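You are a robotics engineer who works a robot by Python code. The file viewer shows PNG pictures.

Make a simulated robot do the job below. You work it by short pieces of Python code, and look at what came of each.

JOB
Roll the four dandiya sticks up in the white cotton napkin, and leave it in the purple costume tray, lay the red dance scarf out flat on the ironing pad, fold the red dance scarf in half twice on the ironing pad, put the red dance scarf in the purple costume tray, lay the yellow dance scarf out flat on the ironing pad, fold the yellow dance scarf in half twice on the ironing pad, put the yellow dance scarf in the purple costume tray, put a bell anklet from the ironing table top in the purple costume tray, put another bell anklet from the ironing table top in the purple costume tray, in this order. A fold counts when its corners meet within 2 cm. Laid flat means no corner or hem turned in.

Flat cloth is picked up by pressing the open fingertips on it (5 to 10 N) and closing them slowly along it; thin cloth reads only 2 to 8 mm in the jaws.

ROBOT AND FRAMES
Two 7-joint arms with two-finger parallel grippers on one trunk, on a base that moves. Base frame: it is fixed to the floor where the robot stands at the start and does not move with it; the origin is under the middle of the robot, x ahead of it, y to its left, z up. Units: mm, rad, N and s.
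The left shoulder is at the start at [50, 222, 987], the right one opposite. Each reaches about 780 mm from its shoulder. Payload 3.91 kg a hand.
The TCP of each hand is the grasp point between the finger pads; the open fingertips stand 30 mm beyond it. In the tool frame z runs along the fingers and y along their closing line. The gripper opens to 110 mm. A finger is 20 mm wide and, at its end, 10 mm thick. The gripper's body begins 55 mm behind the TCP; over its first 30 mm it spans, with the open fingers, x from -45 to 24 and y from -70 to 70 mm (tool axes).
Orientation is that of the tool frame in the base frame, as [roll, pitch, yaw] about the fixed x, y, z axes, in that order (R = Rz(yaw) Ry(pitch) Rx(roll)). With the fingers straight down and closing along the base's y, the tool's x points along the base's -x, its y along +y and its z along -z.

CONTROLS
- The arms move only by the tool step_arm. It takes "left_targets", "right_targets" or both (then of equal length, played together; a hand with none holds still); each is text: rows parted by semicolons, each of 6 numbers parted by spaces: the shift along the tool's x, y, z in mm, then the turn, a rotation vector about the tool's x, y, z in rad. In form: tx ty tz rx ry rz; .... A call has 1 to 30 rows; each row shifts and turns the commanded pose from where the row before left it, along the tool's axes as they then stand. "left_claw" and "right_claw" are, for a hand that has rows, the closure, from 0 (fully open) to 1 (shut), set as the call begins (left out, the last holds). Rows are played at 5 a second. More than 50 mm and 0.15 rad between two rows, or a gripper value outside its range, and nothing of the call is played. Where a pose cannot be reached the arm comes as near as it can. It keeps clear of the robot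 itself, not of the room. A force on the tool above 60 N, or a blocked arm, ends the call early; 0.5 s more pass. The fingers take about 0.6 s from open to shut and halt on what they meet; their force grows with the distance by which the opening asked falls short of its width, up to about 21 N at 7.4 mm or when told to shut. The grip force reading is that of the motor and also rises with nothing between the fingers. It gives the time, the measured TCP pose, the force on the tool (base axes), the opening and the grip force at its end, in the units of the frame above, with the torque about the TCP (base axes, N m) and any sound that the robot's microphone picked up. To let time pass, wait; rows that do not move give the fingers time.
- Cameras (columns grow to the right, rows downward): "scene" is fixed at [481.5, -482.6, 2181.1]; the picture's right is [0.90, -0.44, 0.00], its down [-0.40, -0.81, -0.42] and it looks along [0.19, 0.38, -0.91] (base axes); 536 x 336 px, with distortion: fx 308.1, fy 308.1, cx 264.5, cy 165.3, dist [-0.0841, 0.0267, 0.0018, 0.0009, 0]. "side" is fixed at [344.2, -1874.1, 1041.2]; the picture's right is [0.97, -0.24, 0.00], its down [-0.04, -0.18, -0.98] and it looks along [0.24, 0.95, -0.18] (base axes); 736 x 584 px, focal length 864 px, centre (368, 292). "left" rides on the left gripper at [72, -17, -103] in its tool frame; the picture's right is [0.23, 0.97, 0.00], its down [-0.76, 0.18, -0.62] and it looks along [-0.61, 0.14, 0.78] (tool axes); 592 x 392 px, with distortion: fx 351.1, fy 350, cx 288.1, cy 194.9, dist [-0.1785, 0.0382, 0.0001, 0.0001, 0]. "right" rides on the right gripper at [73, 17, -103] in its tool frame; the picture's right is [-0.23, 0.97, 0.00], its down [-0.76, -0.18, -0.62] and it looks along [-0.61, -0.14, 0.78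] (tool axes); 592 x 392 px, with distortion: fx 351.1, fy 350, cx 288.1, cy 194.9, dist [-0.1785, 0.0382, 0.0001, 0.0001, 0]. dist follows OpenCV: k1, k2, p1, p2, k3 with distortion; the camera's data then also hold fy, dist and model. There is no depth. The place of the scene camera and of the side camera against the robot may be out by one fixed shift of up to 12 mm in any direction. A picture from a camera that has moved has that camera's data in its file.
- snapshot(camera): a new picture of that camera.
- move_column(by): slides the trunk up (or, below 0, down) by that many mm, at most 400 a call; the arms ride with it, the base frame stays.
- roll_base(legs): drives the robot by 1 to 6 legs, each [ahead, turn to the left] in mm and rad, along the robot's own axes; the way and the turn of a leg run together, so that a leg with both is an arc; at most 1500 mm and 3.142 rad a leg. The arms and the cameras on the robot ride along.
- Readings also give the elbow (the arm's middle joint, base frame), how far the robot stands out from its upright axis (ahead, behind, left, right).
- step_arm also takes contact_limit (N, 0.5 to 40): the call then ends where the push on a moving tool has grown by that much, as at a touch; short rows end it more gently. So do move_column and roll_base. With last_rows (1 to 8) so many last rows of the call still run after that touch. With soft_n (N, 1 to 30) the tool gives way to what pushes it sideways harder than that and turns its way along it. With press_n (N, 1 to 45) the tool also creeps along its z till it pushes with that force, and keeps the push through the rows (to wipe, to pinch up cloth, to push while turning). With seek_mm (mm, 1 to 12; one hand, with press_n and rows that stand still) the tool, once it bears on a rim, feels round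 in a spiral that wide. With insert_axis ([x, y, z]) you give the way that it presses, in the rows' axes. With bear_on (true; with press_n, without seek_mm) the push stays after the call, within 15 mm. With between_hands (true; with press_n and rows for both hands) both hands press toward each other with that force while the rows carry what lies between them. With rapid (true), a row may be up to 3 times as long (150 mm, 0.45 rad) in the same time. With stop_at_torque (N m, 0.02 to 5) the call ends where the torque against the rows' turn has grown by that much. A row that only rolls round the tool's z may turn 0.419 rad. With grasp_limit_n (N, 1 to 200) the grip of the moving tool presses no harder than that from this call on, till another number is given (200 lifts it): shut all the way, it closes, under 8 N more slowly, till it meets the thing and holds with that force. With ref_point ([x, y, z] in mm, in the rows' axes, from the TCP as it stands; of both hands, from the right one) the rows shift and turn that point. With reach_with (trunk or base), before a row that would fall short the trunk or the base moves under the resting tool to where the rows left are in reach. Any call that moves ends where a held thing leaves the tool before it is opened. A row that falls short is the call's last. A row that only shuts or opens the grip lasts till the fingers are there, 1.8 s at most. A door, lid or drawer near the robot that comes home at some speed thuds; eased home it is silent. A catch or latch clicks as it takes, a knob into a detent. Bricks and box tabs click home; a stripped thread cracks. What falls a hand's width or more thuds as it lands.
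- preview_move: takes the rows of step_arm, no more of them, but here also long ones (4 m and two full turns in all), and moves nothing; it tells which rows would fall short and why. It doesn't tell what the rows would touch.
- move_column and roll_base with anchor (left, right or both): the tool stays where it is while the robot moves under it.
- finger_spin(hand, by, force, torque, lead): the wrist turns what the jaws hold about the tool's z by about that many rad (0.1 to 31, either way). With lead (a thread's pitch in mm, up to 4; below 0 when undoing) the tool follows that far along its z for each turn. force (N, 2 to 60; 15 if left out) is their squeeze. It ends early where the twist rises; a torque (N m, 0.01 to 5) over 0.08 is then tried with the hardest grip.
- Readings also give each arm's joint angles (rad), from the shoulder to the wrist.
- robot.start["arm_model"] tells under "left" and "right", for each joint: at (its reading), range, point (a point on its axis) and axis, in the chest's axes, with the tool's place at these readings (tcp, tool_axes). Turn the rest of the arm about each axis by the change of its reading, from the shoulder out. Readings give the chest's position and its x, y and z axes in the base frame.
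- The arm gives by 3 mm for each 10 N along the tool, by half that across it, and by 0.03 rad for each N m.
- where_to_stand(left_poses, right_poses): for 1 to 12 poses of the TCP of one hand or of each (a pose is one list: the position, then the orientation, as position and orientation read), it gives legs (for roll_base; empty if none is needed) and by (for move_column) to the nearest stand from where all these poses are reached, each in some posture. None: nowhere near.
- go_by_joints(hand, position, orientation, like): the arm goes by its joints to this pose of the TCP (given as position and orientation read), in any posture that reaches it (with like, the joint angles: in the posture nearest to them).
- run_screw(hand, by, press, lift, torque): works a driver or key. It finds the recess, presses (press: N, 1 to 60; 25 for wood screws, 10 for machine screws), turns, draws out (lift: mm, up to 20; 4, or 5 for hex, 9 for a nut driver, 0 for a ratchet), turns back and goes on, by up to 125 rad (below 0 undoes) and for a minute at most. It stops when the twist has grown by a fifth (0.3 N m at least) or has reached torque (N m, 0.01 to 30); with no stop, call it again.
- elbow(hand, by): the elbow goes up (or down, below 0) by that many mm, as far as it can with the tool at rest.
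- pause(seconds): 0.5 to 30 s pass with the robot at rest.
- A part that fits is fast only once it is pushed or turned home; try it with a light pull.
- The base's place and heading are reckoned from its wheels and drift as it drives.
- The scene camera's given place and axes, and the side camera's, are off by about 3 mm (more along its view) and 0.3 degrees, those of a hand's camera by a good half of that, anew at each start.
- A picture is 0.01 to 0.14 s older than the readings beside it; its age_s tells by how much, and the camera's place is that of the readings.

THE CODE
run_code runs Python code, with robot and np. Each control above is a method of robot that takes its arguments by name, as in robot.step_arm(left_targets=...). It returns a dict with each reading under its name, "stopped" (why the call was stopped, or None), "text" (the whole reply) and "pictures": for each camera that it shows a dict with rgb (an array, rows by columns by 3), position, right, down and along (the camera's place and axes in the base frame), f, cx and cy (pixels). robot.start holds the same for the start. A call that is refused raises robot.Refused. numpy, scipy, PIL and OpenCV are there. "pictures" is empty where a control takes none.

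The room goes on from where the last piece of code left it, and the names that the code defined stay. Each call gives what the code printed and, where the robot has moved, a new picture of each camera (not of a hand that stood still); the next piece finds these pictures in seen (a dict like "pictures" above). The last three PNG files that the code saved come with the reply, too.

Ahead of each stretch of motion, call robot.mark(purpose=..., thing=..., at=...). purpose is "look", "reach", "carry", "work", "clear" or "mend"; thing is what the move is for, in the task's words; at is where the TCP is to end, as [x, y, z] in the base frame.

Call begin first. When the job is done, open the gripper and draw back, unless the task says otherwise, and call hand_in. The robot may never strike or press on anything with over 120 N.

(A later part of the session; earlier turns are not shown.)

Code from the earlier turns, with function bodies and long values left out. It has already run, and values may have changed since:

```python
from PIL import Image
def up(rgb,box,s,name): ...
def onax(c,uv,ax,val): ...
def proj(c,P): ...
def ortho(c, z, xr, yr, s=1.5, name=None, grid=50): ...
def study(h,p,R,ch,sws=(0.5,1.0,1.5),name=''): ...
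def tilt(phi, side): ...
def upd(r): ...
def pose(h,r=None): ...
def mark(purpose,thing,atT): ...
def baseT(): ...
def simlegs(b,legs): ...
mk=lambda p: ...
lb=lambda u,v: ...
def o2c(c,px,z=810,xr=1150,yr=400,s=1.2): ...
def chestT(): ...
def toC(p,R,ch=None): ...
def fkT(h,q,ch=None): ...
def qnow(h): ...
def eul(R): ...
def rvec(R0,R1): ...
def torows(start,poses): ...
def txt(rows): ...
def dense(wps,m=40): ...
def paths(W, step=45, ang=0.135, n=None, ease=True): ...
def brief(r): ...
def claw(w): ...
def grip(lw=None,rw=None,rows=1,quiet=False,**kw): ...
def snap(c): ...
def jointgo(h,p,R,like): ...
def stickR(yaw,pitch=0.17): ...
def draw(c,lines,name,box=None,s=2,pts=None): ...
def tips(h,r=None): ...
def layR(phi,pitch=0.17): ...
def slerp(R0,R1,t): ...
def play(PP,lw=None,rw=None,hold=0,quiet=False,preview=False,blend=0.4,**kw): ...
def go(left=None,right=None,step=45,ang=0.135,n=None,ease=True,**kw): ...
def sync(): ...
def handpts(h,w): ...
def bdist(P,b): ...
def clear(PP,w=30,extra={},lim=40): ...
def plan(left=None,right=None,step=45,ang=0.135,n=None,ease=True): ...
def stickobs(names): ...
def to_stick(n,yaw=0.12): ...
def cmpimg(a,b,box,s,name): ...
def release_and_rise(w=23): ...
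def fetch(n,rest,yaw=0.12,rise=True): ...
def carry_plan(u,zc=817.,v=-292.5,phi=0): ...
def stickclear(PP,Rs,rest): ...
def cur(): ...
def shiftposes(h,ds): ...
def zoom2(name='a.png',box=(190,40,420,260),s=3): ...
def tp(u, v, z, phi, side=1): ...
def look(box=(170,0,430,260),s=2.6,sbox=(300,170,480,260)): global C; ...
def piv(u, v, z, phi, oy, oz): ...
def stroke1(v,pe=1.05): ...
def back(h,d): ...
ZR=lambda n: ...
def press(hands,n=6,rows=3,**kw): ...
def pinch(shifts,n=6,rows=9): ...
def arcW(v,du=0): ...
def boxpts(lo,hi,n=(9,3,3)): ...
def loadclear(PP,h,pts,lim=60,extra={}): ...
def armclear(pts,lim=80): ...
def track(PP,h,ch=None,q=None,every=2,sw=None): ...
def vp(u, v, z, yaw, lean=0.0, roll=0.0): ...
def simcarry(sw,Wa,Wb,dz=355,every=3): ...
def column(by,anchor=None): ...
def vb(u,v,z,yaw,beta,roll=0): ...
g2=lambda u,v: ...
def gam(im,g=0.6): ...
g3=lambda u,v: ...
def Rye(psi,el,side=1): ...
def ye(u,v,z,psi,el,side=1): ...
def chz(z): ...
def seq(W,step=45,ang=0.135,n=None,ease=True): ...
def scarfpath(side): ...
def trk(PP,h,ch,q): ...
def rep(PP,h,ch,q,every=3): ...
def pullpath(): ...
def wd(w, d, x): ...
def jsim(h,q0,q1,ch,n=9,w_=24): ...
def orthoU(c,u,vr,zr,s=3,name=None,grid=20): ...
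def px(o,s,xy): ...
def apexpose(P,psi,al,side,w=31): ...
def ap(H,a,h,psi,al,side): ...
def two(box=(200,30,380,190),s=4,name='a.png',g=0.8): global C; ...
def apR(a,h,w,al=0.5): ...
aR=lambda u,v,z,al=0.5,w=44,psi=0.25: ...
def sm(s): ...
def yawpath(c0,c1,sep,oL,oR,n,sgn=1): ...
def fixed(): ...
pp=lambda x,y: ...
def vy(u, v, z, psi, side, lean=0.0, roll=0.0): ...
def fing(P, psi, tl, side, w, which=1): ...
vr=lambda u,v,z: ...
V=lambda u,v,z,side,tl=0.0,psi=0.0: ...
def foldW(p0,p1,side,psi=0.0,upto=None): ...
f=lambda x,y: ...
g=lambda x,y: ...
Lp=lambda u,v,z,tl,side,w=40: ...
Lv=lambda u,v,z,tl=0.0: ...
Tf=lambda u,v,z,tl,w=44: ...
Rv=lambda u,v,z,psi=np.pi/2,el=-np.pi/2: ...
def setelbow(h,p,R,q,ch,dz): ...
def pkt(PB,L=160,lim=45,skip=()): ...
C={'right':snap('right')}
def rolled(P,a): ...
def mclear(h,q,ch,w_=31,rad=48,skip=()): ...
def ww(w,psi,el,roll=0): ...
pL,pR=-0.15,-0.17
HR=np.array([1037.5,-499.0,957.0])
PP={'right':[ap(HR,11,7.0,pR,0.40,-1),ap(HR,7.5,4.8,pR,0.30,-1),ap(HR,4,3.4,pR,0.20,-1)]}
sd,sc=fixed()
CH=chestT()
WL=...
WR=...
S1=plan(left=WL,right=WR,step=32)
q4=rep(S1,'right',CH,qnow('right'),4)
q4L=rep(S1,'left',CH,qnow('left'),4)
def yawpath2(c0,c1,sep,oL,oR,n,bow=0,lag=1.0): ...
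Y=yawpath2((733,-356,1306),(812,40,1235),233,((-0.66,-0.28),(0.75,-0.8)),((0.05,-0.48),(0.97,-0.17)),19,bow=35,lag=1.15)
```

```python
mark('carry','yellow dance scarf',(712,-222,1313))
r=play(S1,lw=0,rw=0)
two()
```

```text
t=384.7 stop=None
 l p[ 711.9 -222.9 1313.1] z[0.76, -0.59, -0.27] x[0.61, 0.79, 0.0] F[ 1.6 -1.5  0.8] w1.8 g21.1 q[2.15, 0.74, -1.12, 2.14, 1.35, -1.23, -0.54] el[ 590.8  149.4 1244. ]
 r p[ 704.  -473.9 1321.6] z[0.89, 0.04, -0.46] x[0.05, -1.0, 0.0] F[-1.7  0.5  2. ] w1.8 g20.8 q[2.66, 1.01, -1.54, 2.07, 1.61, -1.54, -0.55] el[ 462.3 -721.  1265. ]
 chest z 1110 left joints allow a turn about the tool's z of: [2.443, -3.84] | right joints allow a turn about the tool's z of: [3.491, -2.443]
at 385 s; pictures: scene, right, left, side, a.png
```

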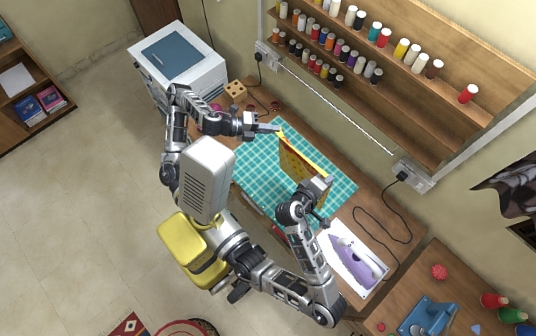

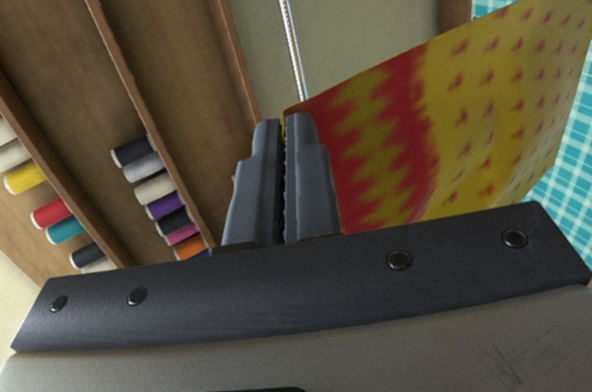

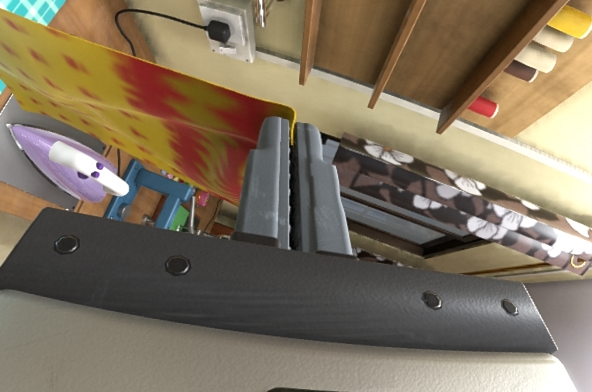

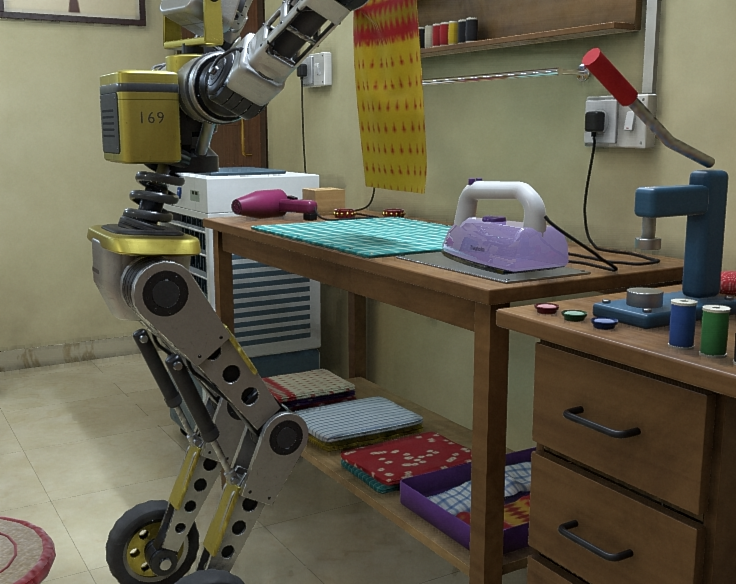

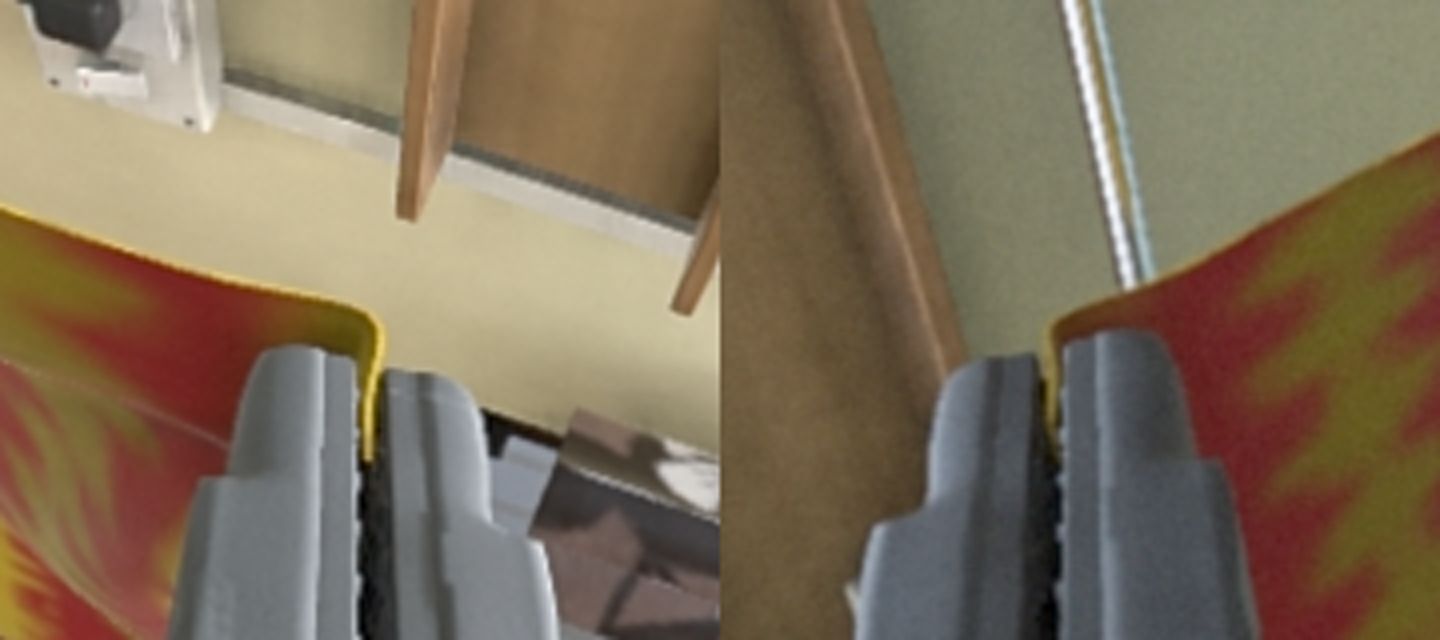

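```python
CH=chestT()
Y=yawpath2((733,-356,1306),(813,32,1235),233,((-0.66,-0.28),(0.78,-0.8)),((0.05,-0.48),(0.97,-0.17)),19,bow=35,lag=1.15)
pv_=play(Y,preview=True)
if 'every row' in pv_['text']:
    mark('carry','yellow dance scarf',Y['left'][-1][0])
    r=play(Y)
    two()
    sd,sc=fixed();up(sd['rgb'],(240,20,460,260),4.5,'b.png')
```

```text
19 rows: every row is in reach
t=391.9 stop=None
 l p[ 681.2   17.5 1256.7] z[0.5, 0.49, -0.72] x[-0.7, 0.71, -0.0] F[ 2.9 -3.5 -0.1] w1.8 g20.9 q[2.84, 0.85, -1.92, 2.03, 1.78, -2.01, 0.11] el[ 471.2  175.4 1309. ]
 r p[ 912.4    7.4 1239.1] z[0.56, 0.81, -0.17] x[0.82, -0.57, -0.0] F[-5.2 -1.   2.7] w1.8 g21.2 q[1.9, -0.28, -1.47, 0.76, 1.56, -0.41, -1.34] el[ 653.6 -381.4 1202. ]
 chest z 1109 left joints allow a turn about the tool's z of: [2.967, -2.793] | right joints allow a turn about the tool's z of: [4.363, -1.571]
at 393 s; pictures: scene, right, left, side, a.png, b.png
```

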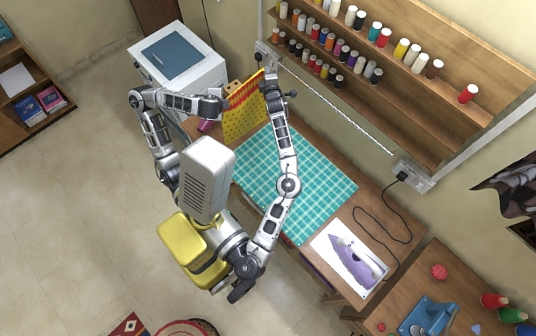

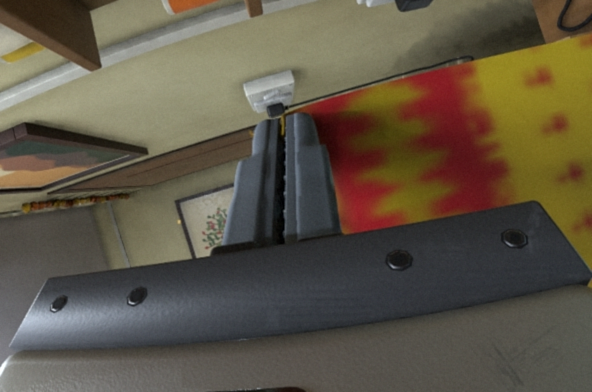

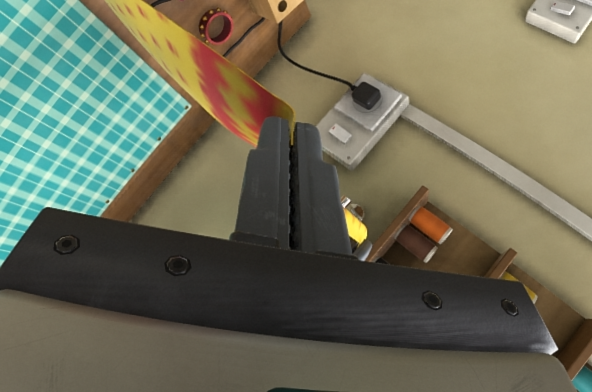

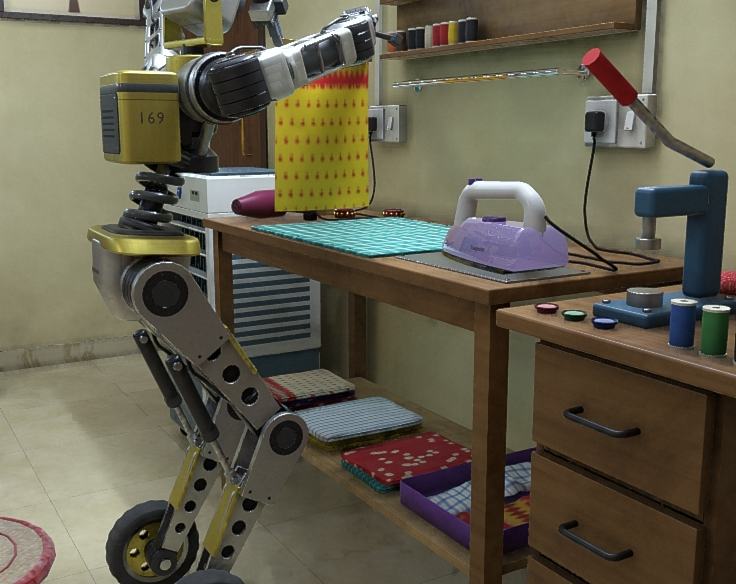

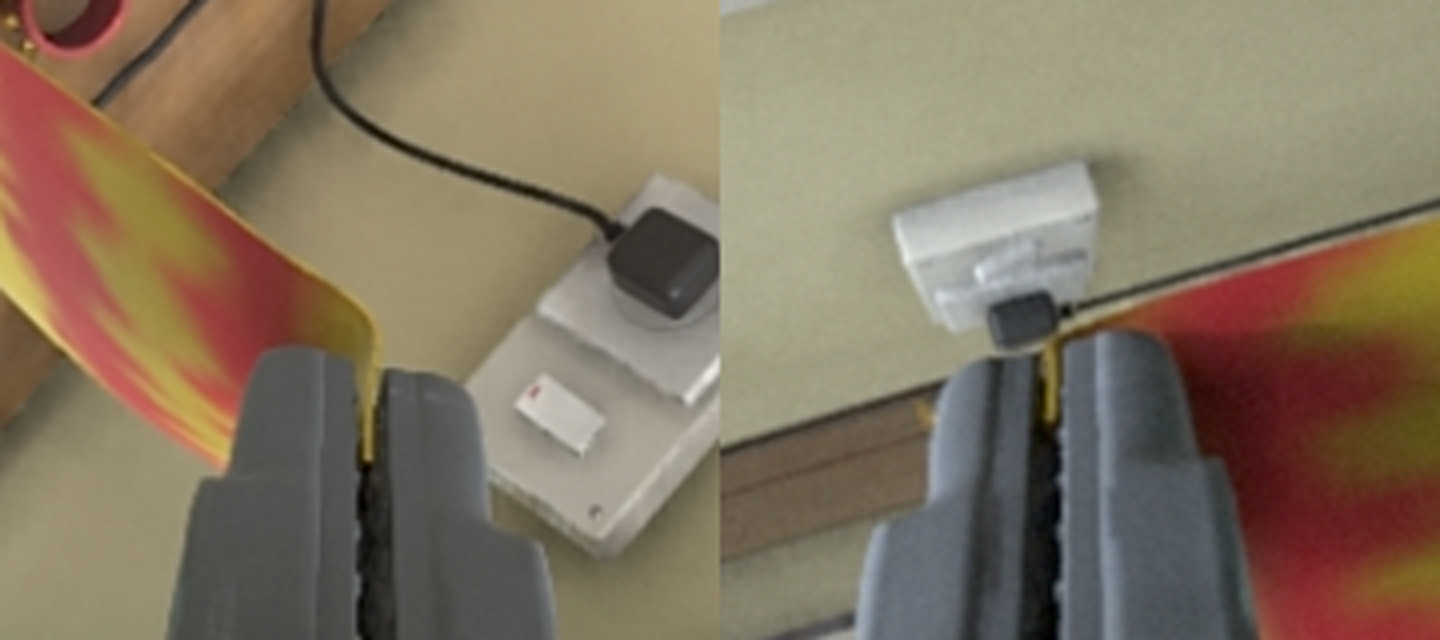

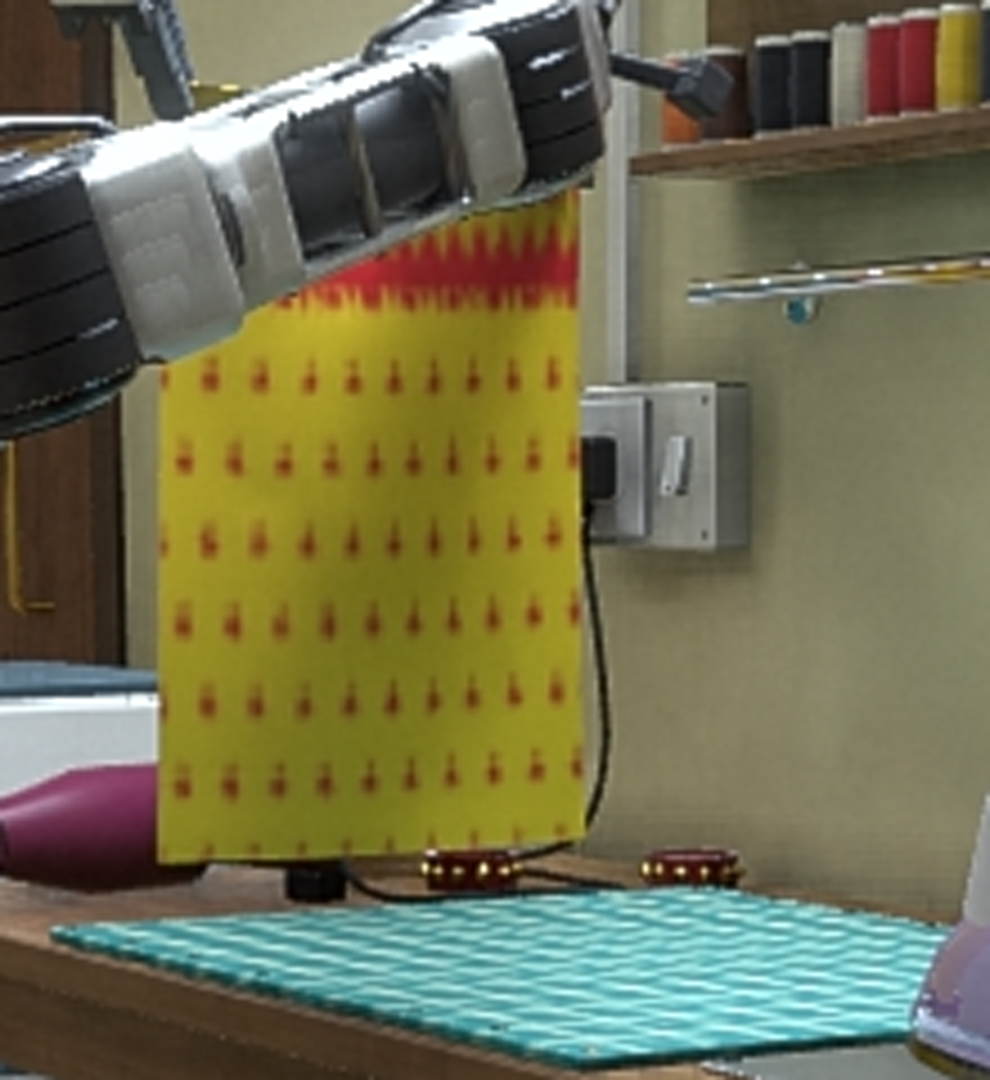

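```python
print(onax(sd,px((240,20),4.5,(160,862)),1,36),onax(sd,px((240,20),4.5,(583,838)),1,36))
pts_=[(14,1211),(-14,1191),(-52,1158),(-214,996),(-336,873),(-390,819)]
oL=[(0.82,-0.83),(0.87,-0.87),(0.95,-0.93),(1.3,-1.27),(1.5,-1.45),(1.55,-1.5)]
oR=[(0.98,-0.22),(1.0,-0.28),(1.03,-0.35),(1.22,-0.75),(1.4,-1.05),(1.5,-1.15)]
WL=[ye(696,v,z,*o) for (v,z),o in zip(pts_,oL)]
WR=[ye(929.5,v,z+dz_,*o,-1) for (v,z),o,dz_ in zip(pts_,oR,(1,1,1,1,1,1))]
Ly=plan(left=WL,right=WR,step=30)
rep(Ly,'right',CH,qnow('right'),7);rep(Ly,'left',CH,qnow('left'),7);clear(Ly,2)
pv_=play(Ly,preview=True)
if 'every row' in pv_['text']:
    mark('carry','yellow dance scarf',Ly['left'][-1][0])
    r=play(Ly)
    two((170,20,430,220),2.7)
    sd,sc=fixed();ortho(sc,809,(580,1060),(-560,100),1.5,'b.png');up(gam(sd['rgb'],0.8),(250,195,470,265),6,'c.png')
```

```text
[679.4  36.  839.6] [945.8  36.  840.8]
r 0 [ 929.   21. 1220.] [1.89, -0.23, -1.49, 0.83, 1.55, -0.42, -1.32] e0 el [ 659. -396. 1200.] wr [ 809. -158. 1264.] {}
r 7 [ 930. -130. 1080.] [1.69, 0.21, -1.47, 1.23, 1.79, -0.71, -1.75] e0 el [ 678. -529. 1147.] wr [ 847. -299. 1194.] {}
r 14 [ 929. -277.  933.] [1.53, 0.41, -1.51, 1.16, 1.92, -1.05, -2.26] e0 el [ 665. -584. 1099.] wr [ 894. -408. 1106.] {}
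r 20 [ 930. -390.  820.] [1.41, 0.43, -1.59, 0.91, 1.89, -1.22, -2.7] e0 el [ 660. -589. 1066.] wr [ 923. -480. 1021.] {'ironh2': 47}
l 0 [ 696.   21. 1220.] [2.82, 0.82, -1.93, 2.05, 1.81, -1.99, 0.19] e0 el [ 478.  169. 1313.] wr [ 592.  -88. 1381.] {}
l 7 [ 696. -130. 1079.] [2.51, 0.37, -1.96, 1.98, 2.09, -1.67, 0.92] e0 el [ 572.   52. 1335.] wr [ 649. -220. 1274.] {}
l 14 [ 696. -278.  932.] [2.17, -0.02, -2.03, 1.73, 2.1, -1.29, 1.34] e0 el [ 648.  -63. 1269.] wr [ 687. -322. 1147.] {}
l 20 [ 696. -390.  819.] [1.86, -0.34, -2.13, 1.35, 2.04, -1.1, 1.48] e0 el [ 660. -156. 1179.] wr [ 696. -405. 1038.] {}
left 21 rows, near: {'table': (11, 20)}
right 21 rows, near: {'table': (10, 20)}
hands apart 116.0
21 rows: every row is in reach
t=398.3 stop=None
 l p[ 694.8 -392.5  849.5] z[0.0, 0.07, -1.0] x[-1.0, 0.02, 0.0] F[ 0.9 -0.1  0.4] w1.8 g21.4 q[1.75, -0.28, -2.0, 1.35, 1.86, -1.23, 1.54] el[ 672.7 -140.9 1151. ]
 r p[ 929.4 -401.8  847.4] z[0.03, 0.4, -0.91] x[1.0, -0.07, 0.0] F[-2.4  0.2  1.3] w1.8 g21.4 q[1.42, 0.42, -1.59, 0.9, 1.9, -1.22, -2.71] el[ 660.3 -587.7 1066. ]
 chest z 1109 left joints allow a turn about the tool's z of: [4.538, -1.571] | right joints allow a turn about the tool's z of: [5.934, -0.175]
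at 398 s; pictures: scene, right, left, side, a.png, b.png, c.png
```

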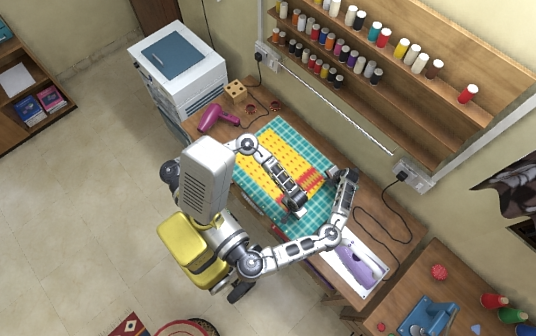

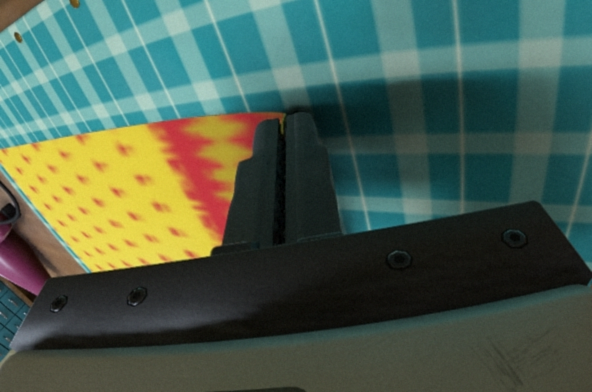

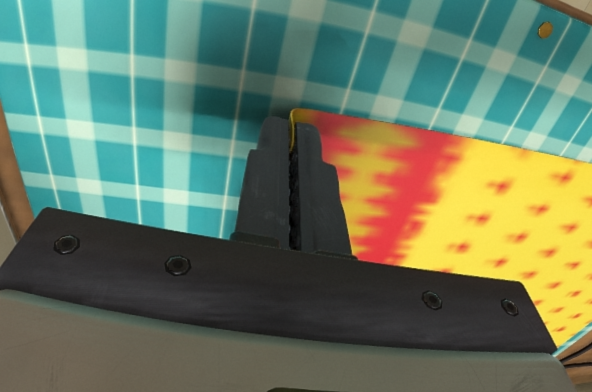

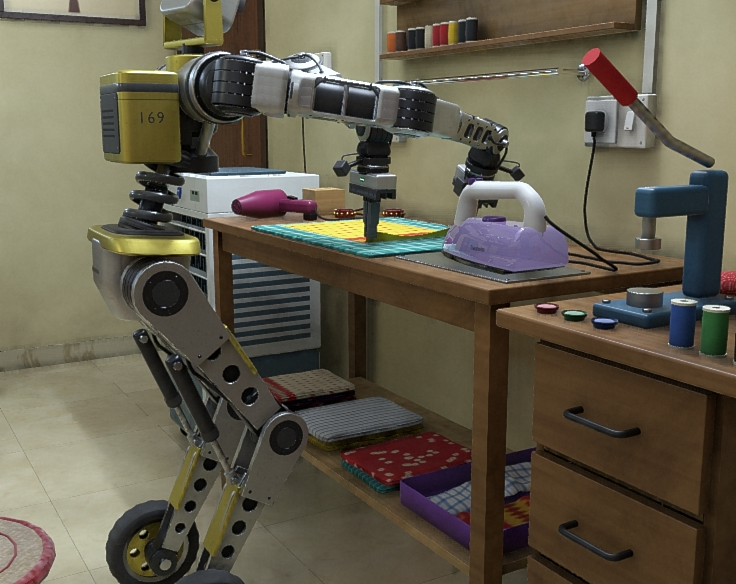

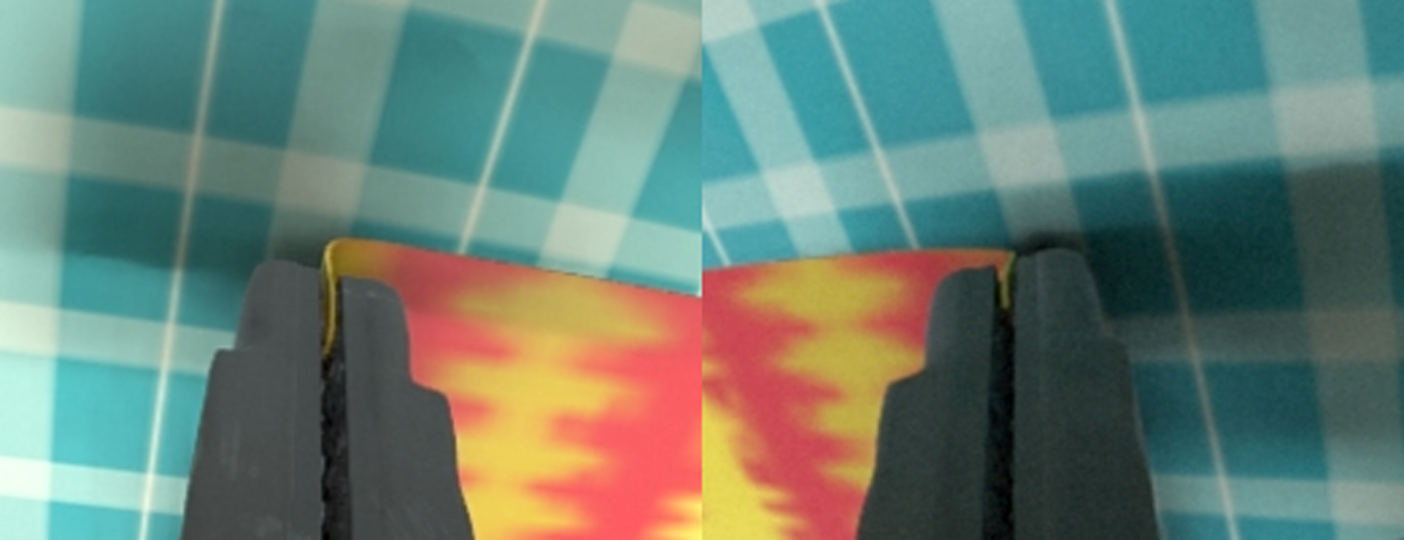

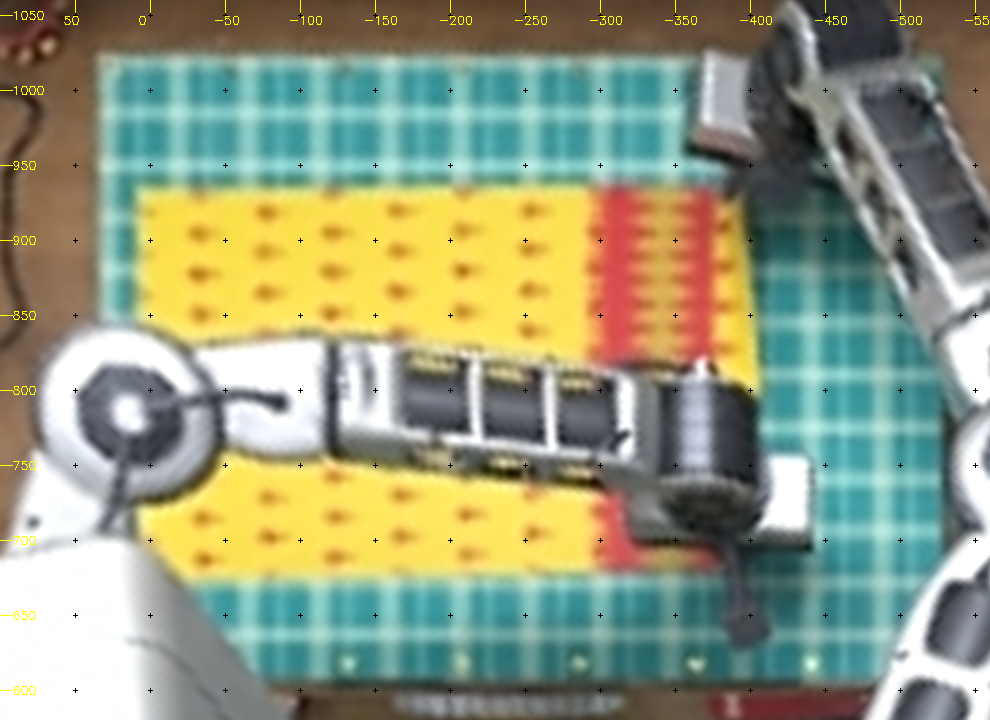

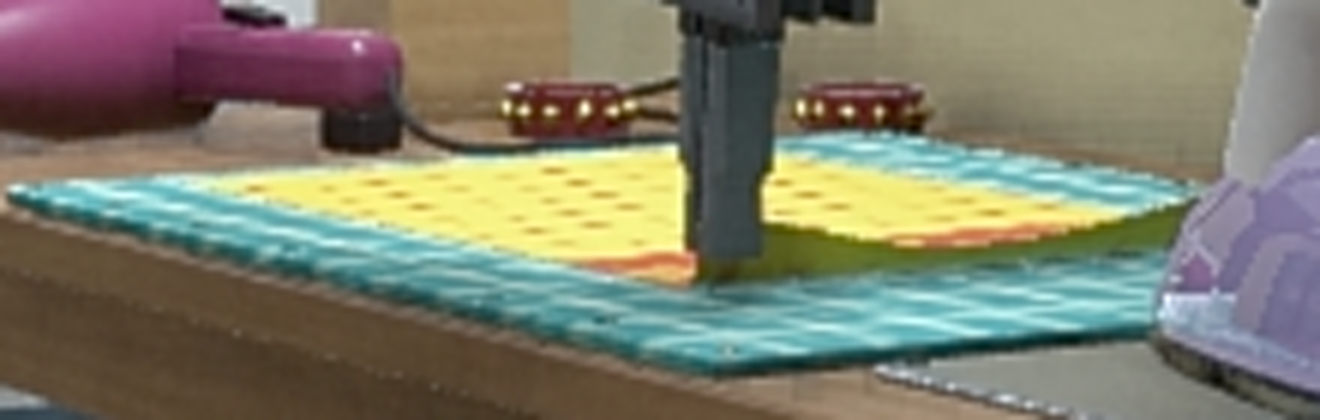

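```python
mark('clear','yellow dance scarf',(696,-400,852))
r=go(left=[ye(696,-399,821,1.55,-1.53)],right=[ye(930,-398,828,1.5,-1.22,-1)],n=2,lw=40,rw=40,hold=1)
two((170,20,430,220),2.7);sd,sc=fixed();up(gam(sd['rgb'],0.8),(250,195,470,265),6,'c.png')
a=ortho(C['left'],810,(650,780),(-450,-340),5,grid=10);b=ortho(C['right'],810,(850,980),(-450,-340),5,grid=10);Image.fromarray(np.hstack([a,b])).save('b.png')
```

```text
t=399.8 stop=None
 l p[ 695.7 -400.6  851.1] z[-0.0, 0.04, -1.0] x[-1.0, 0.02, 0.0] F[ 0.8  0.7 -0.3] w39.8 g0.1 q[1.74, -0.29, -1.99, 1.34, 1.86, -1.21, 1.53] el[ 672.4 -141.8 1149.1]
 r p[ 929.2 -408.2  855.7] z[0.02, 0.34, -0.94] x[1.0, -0.07, -0.0] F[-2.   0.5  0.5] w39.8 g0.0 q[1.45, 0.42, -1.62, 0.91, 1.86, -1.26, -2.66] el[ 662.7 -586.4 1075. ]
 chest z 1109 left joints allow a turn about the tool's z of: [4.538, -1.571] | right joints allow a turn about the tool's z of: [5.934, -0.349]
at 400 s; pictures: scene, right, left, side, a.png, c.png, b.png
```

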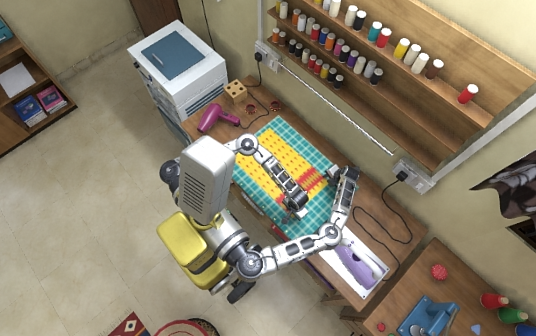

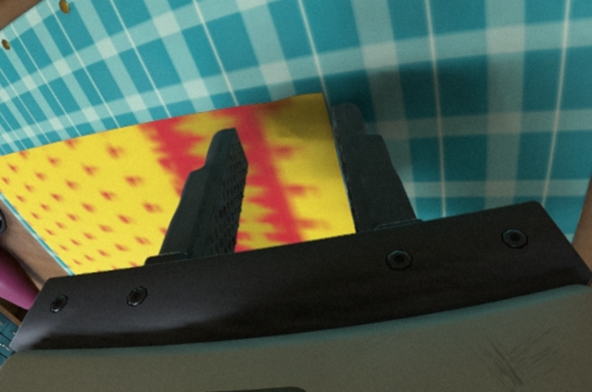

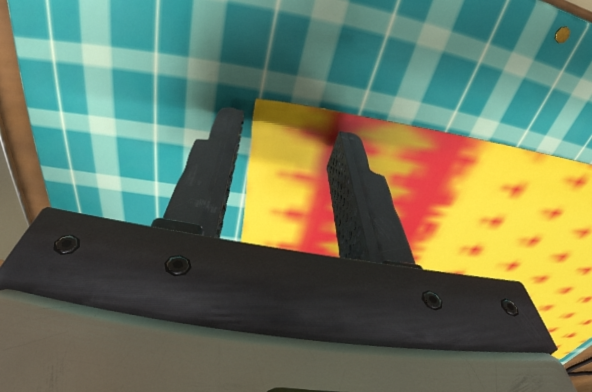

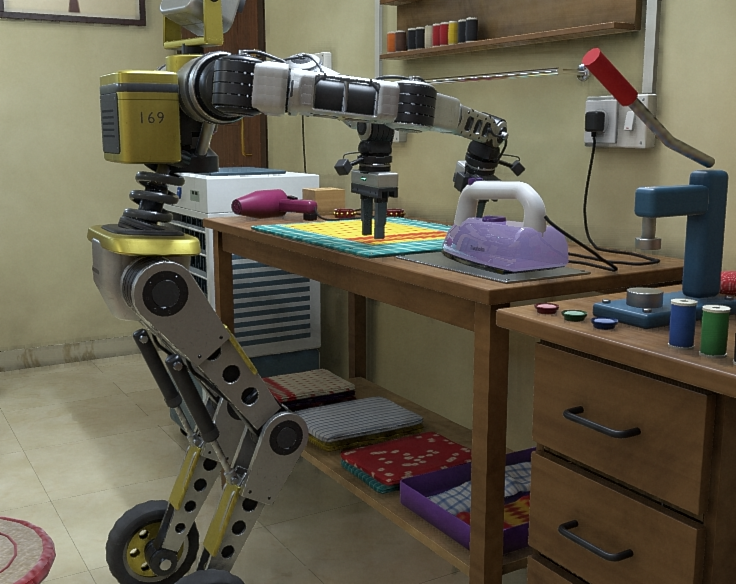

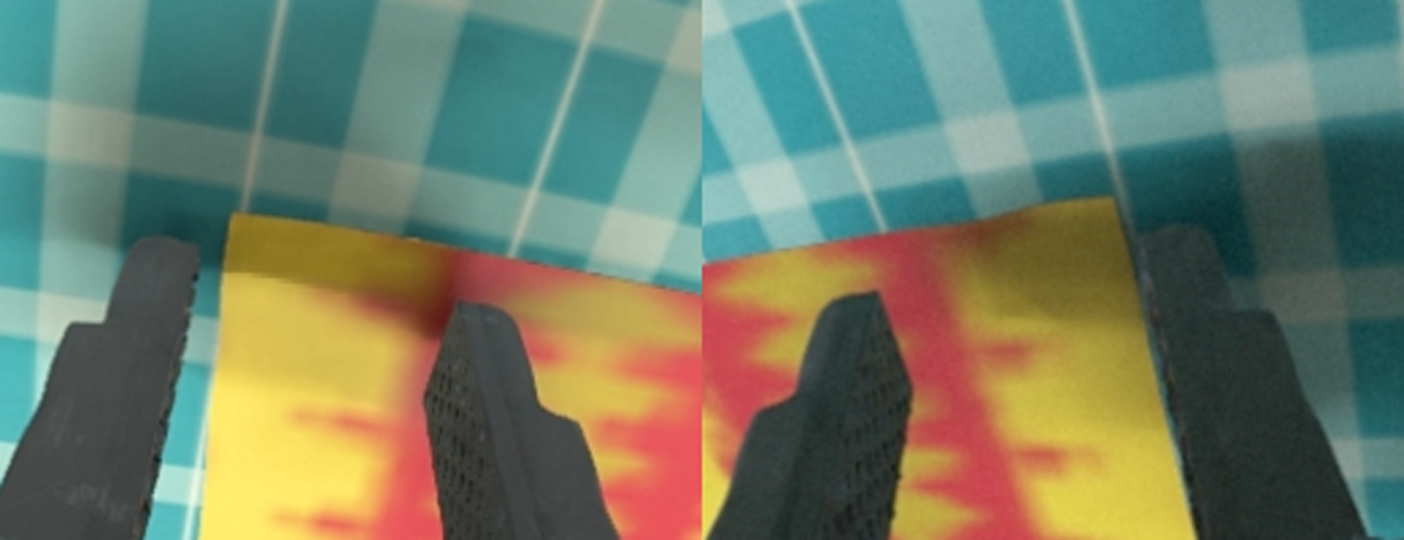

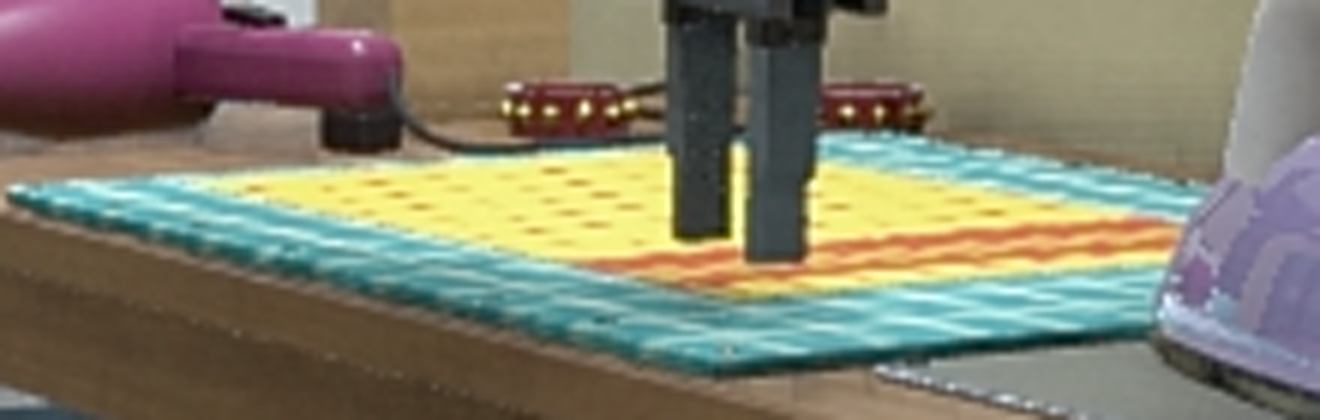

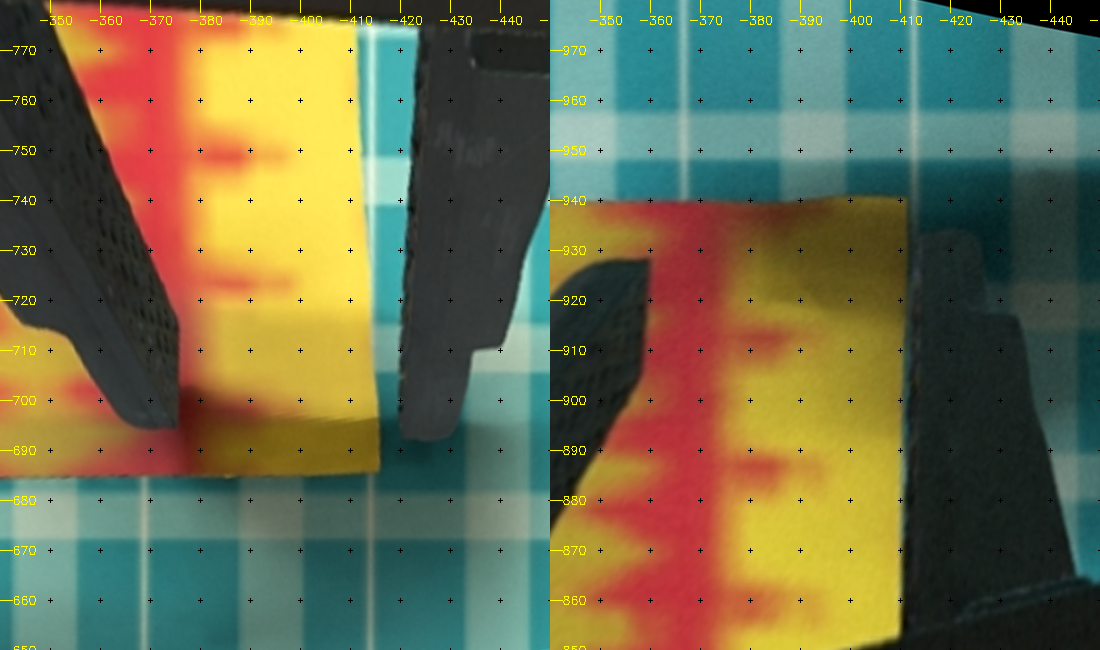

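```python
mark('reach','yellow dance scarf',(913,-42,875))
PP=plan(left=[ye(706,-375,848,1.45,-1.55),ye(810,-205,865,0.7,-np.pi/2),V(914,-42,845,1)],right=[ye(928,-398,848,1.35,-1.3,-1),ye(922,-385,856,0.65,-1.5,-1),V(918,-361,845,-1)],step=42)
CH=chestT();rep(PP,'right',CH,qnow('right'),8);rep(PP,'left',CH,qnow('left'),8);clear(PP,52)
r=play(PP,lw=52,rw=52,hold=1)
two((170,20,430,220),2.7,'c.png')
a=ortho(C['left'],810,(860,990),(-100,40),4.5,grid=10);b=ortho(C['right'],810,(860,990),(-440,-300),4.5,grid=10);Image.fromarray(np.hstack([a,b])).save('a.png')
sd,sc=fixed();ortho(sc,809,(620,1000),(-460,60),2.4,'b.png',20)
```

```text
r 0 [ 929. -398.  838.] [1.49, 0.43, -1.64, 0.97, 1.83, -1.25, -2.53] e0 el [ 662. -590. 1085.] wr [ 919. -464. 1048.] {}
r 8 [ 921. -377.  852.] [1.61, 0.27, -1.81, 0.98, 1.73, -1.36, -1.32] e0 el [ 677. -544. 1117.] wr [ 912. -382. 1072.] {}
r 12 [ 918. -361.  845.] [1.6, 0.18, -1.83, 0.89, 1.75, -1.39, -0.91] e0 el [ 682. -520. 1113.] wr [ 918. -361. 1065.] {}
l 0 [ 701. -387.  835.] [1.77, -0.23, -1.97, 1.4, 1.86, -1.21, 1.48] e0 el [ 677. -125. 1159.] wr [ 701. -393. 1055.] {}
l 8 [ 846. -148.  858.] [1.76, 0.44, -1.96, 1.45, 1.79, -1.29, -0.14] e0 el [ 673.   70. 1154.] wr [ 846. -148. 1078.] {}
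l 12 [914. -42. 845.] [1.67, 0.52, -1.94, 1.11, 1.8, -1.33, -1.0] e0 el [ 667.   93. 1129.] wr [ 914.  -42. 1065.] {}
left 13 rows, near: {'table': (26, 0)}
right 13 rows, near: {'table': (22, 0)}
hands apart 107.0
t=403.0 stop=None
 l p[913.3 -41.4 873.9] z[-0.0, -0.01, -1.0] x[-0.0, 1.0, -0.01] F[-0.  -2.3 -0.6] w51.8 g0.0 q[1.67, 0.53, -1.93, 1.11, 1.8, -1.33, -1.01] el[ 666.    93.7 1127. ]
 r p[ 917.8 -360.9  875.3] z[-0.0, 0.0, -1.0] x[-0.01, -1.0, 0.0] F[-1.8  0.2 -1. ] w51.8 g0.0 q[1.59, 0.18, -1.8, 0.89, 1.73, -1.41, -0.9] el[ 682.1 -521.2 1110. ]
 chest z 1109 left joints allow a turn about the tool's z of: [1.92, -4.189] | right joints allow a turn about the tool's z of: [4.014, -2.094]
at 403 s; pictures: scene, right, left, side, c.png, a.png, b.png
```

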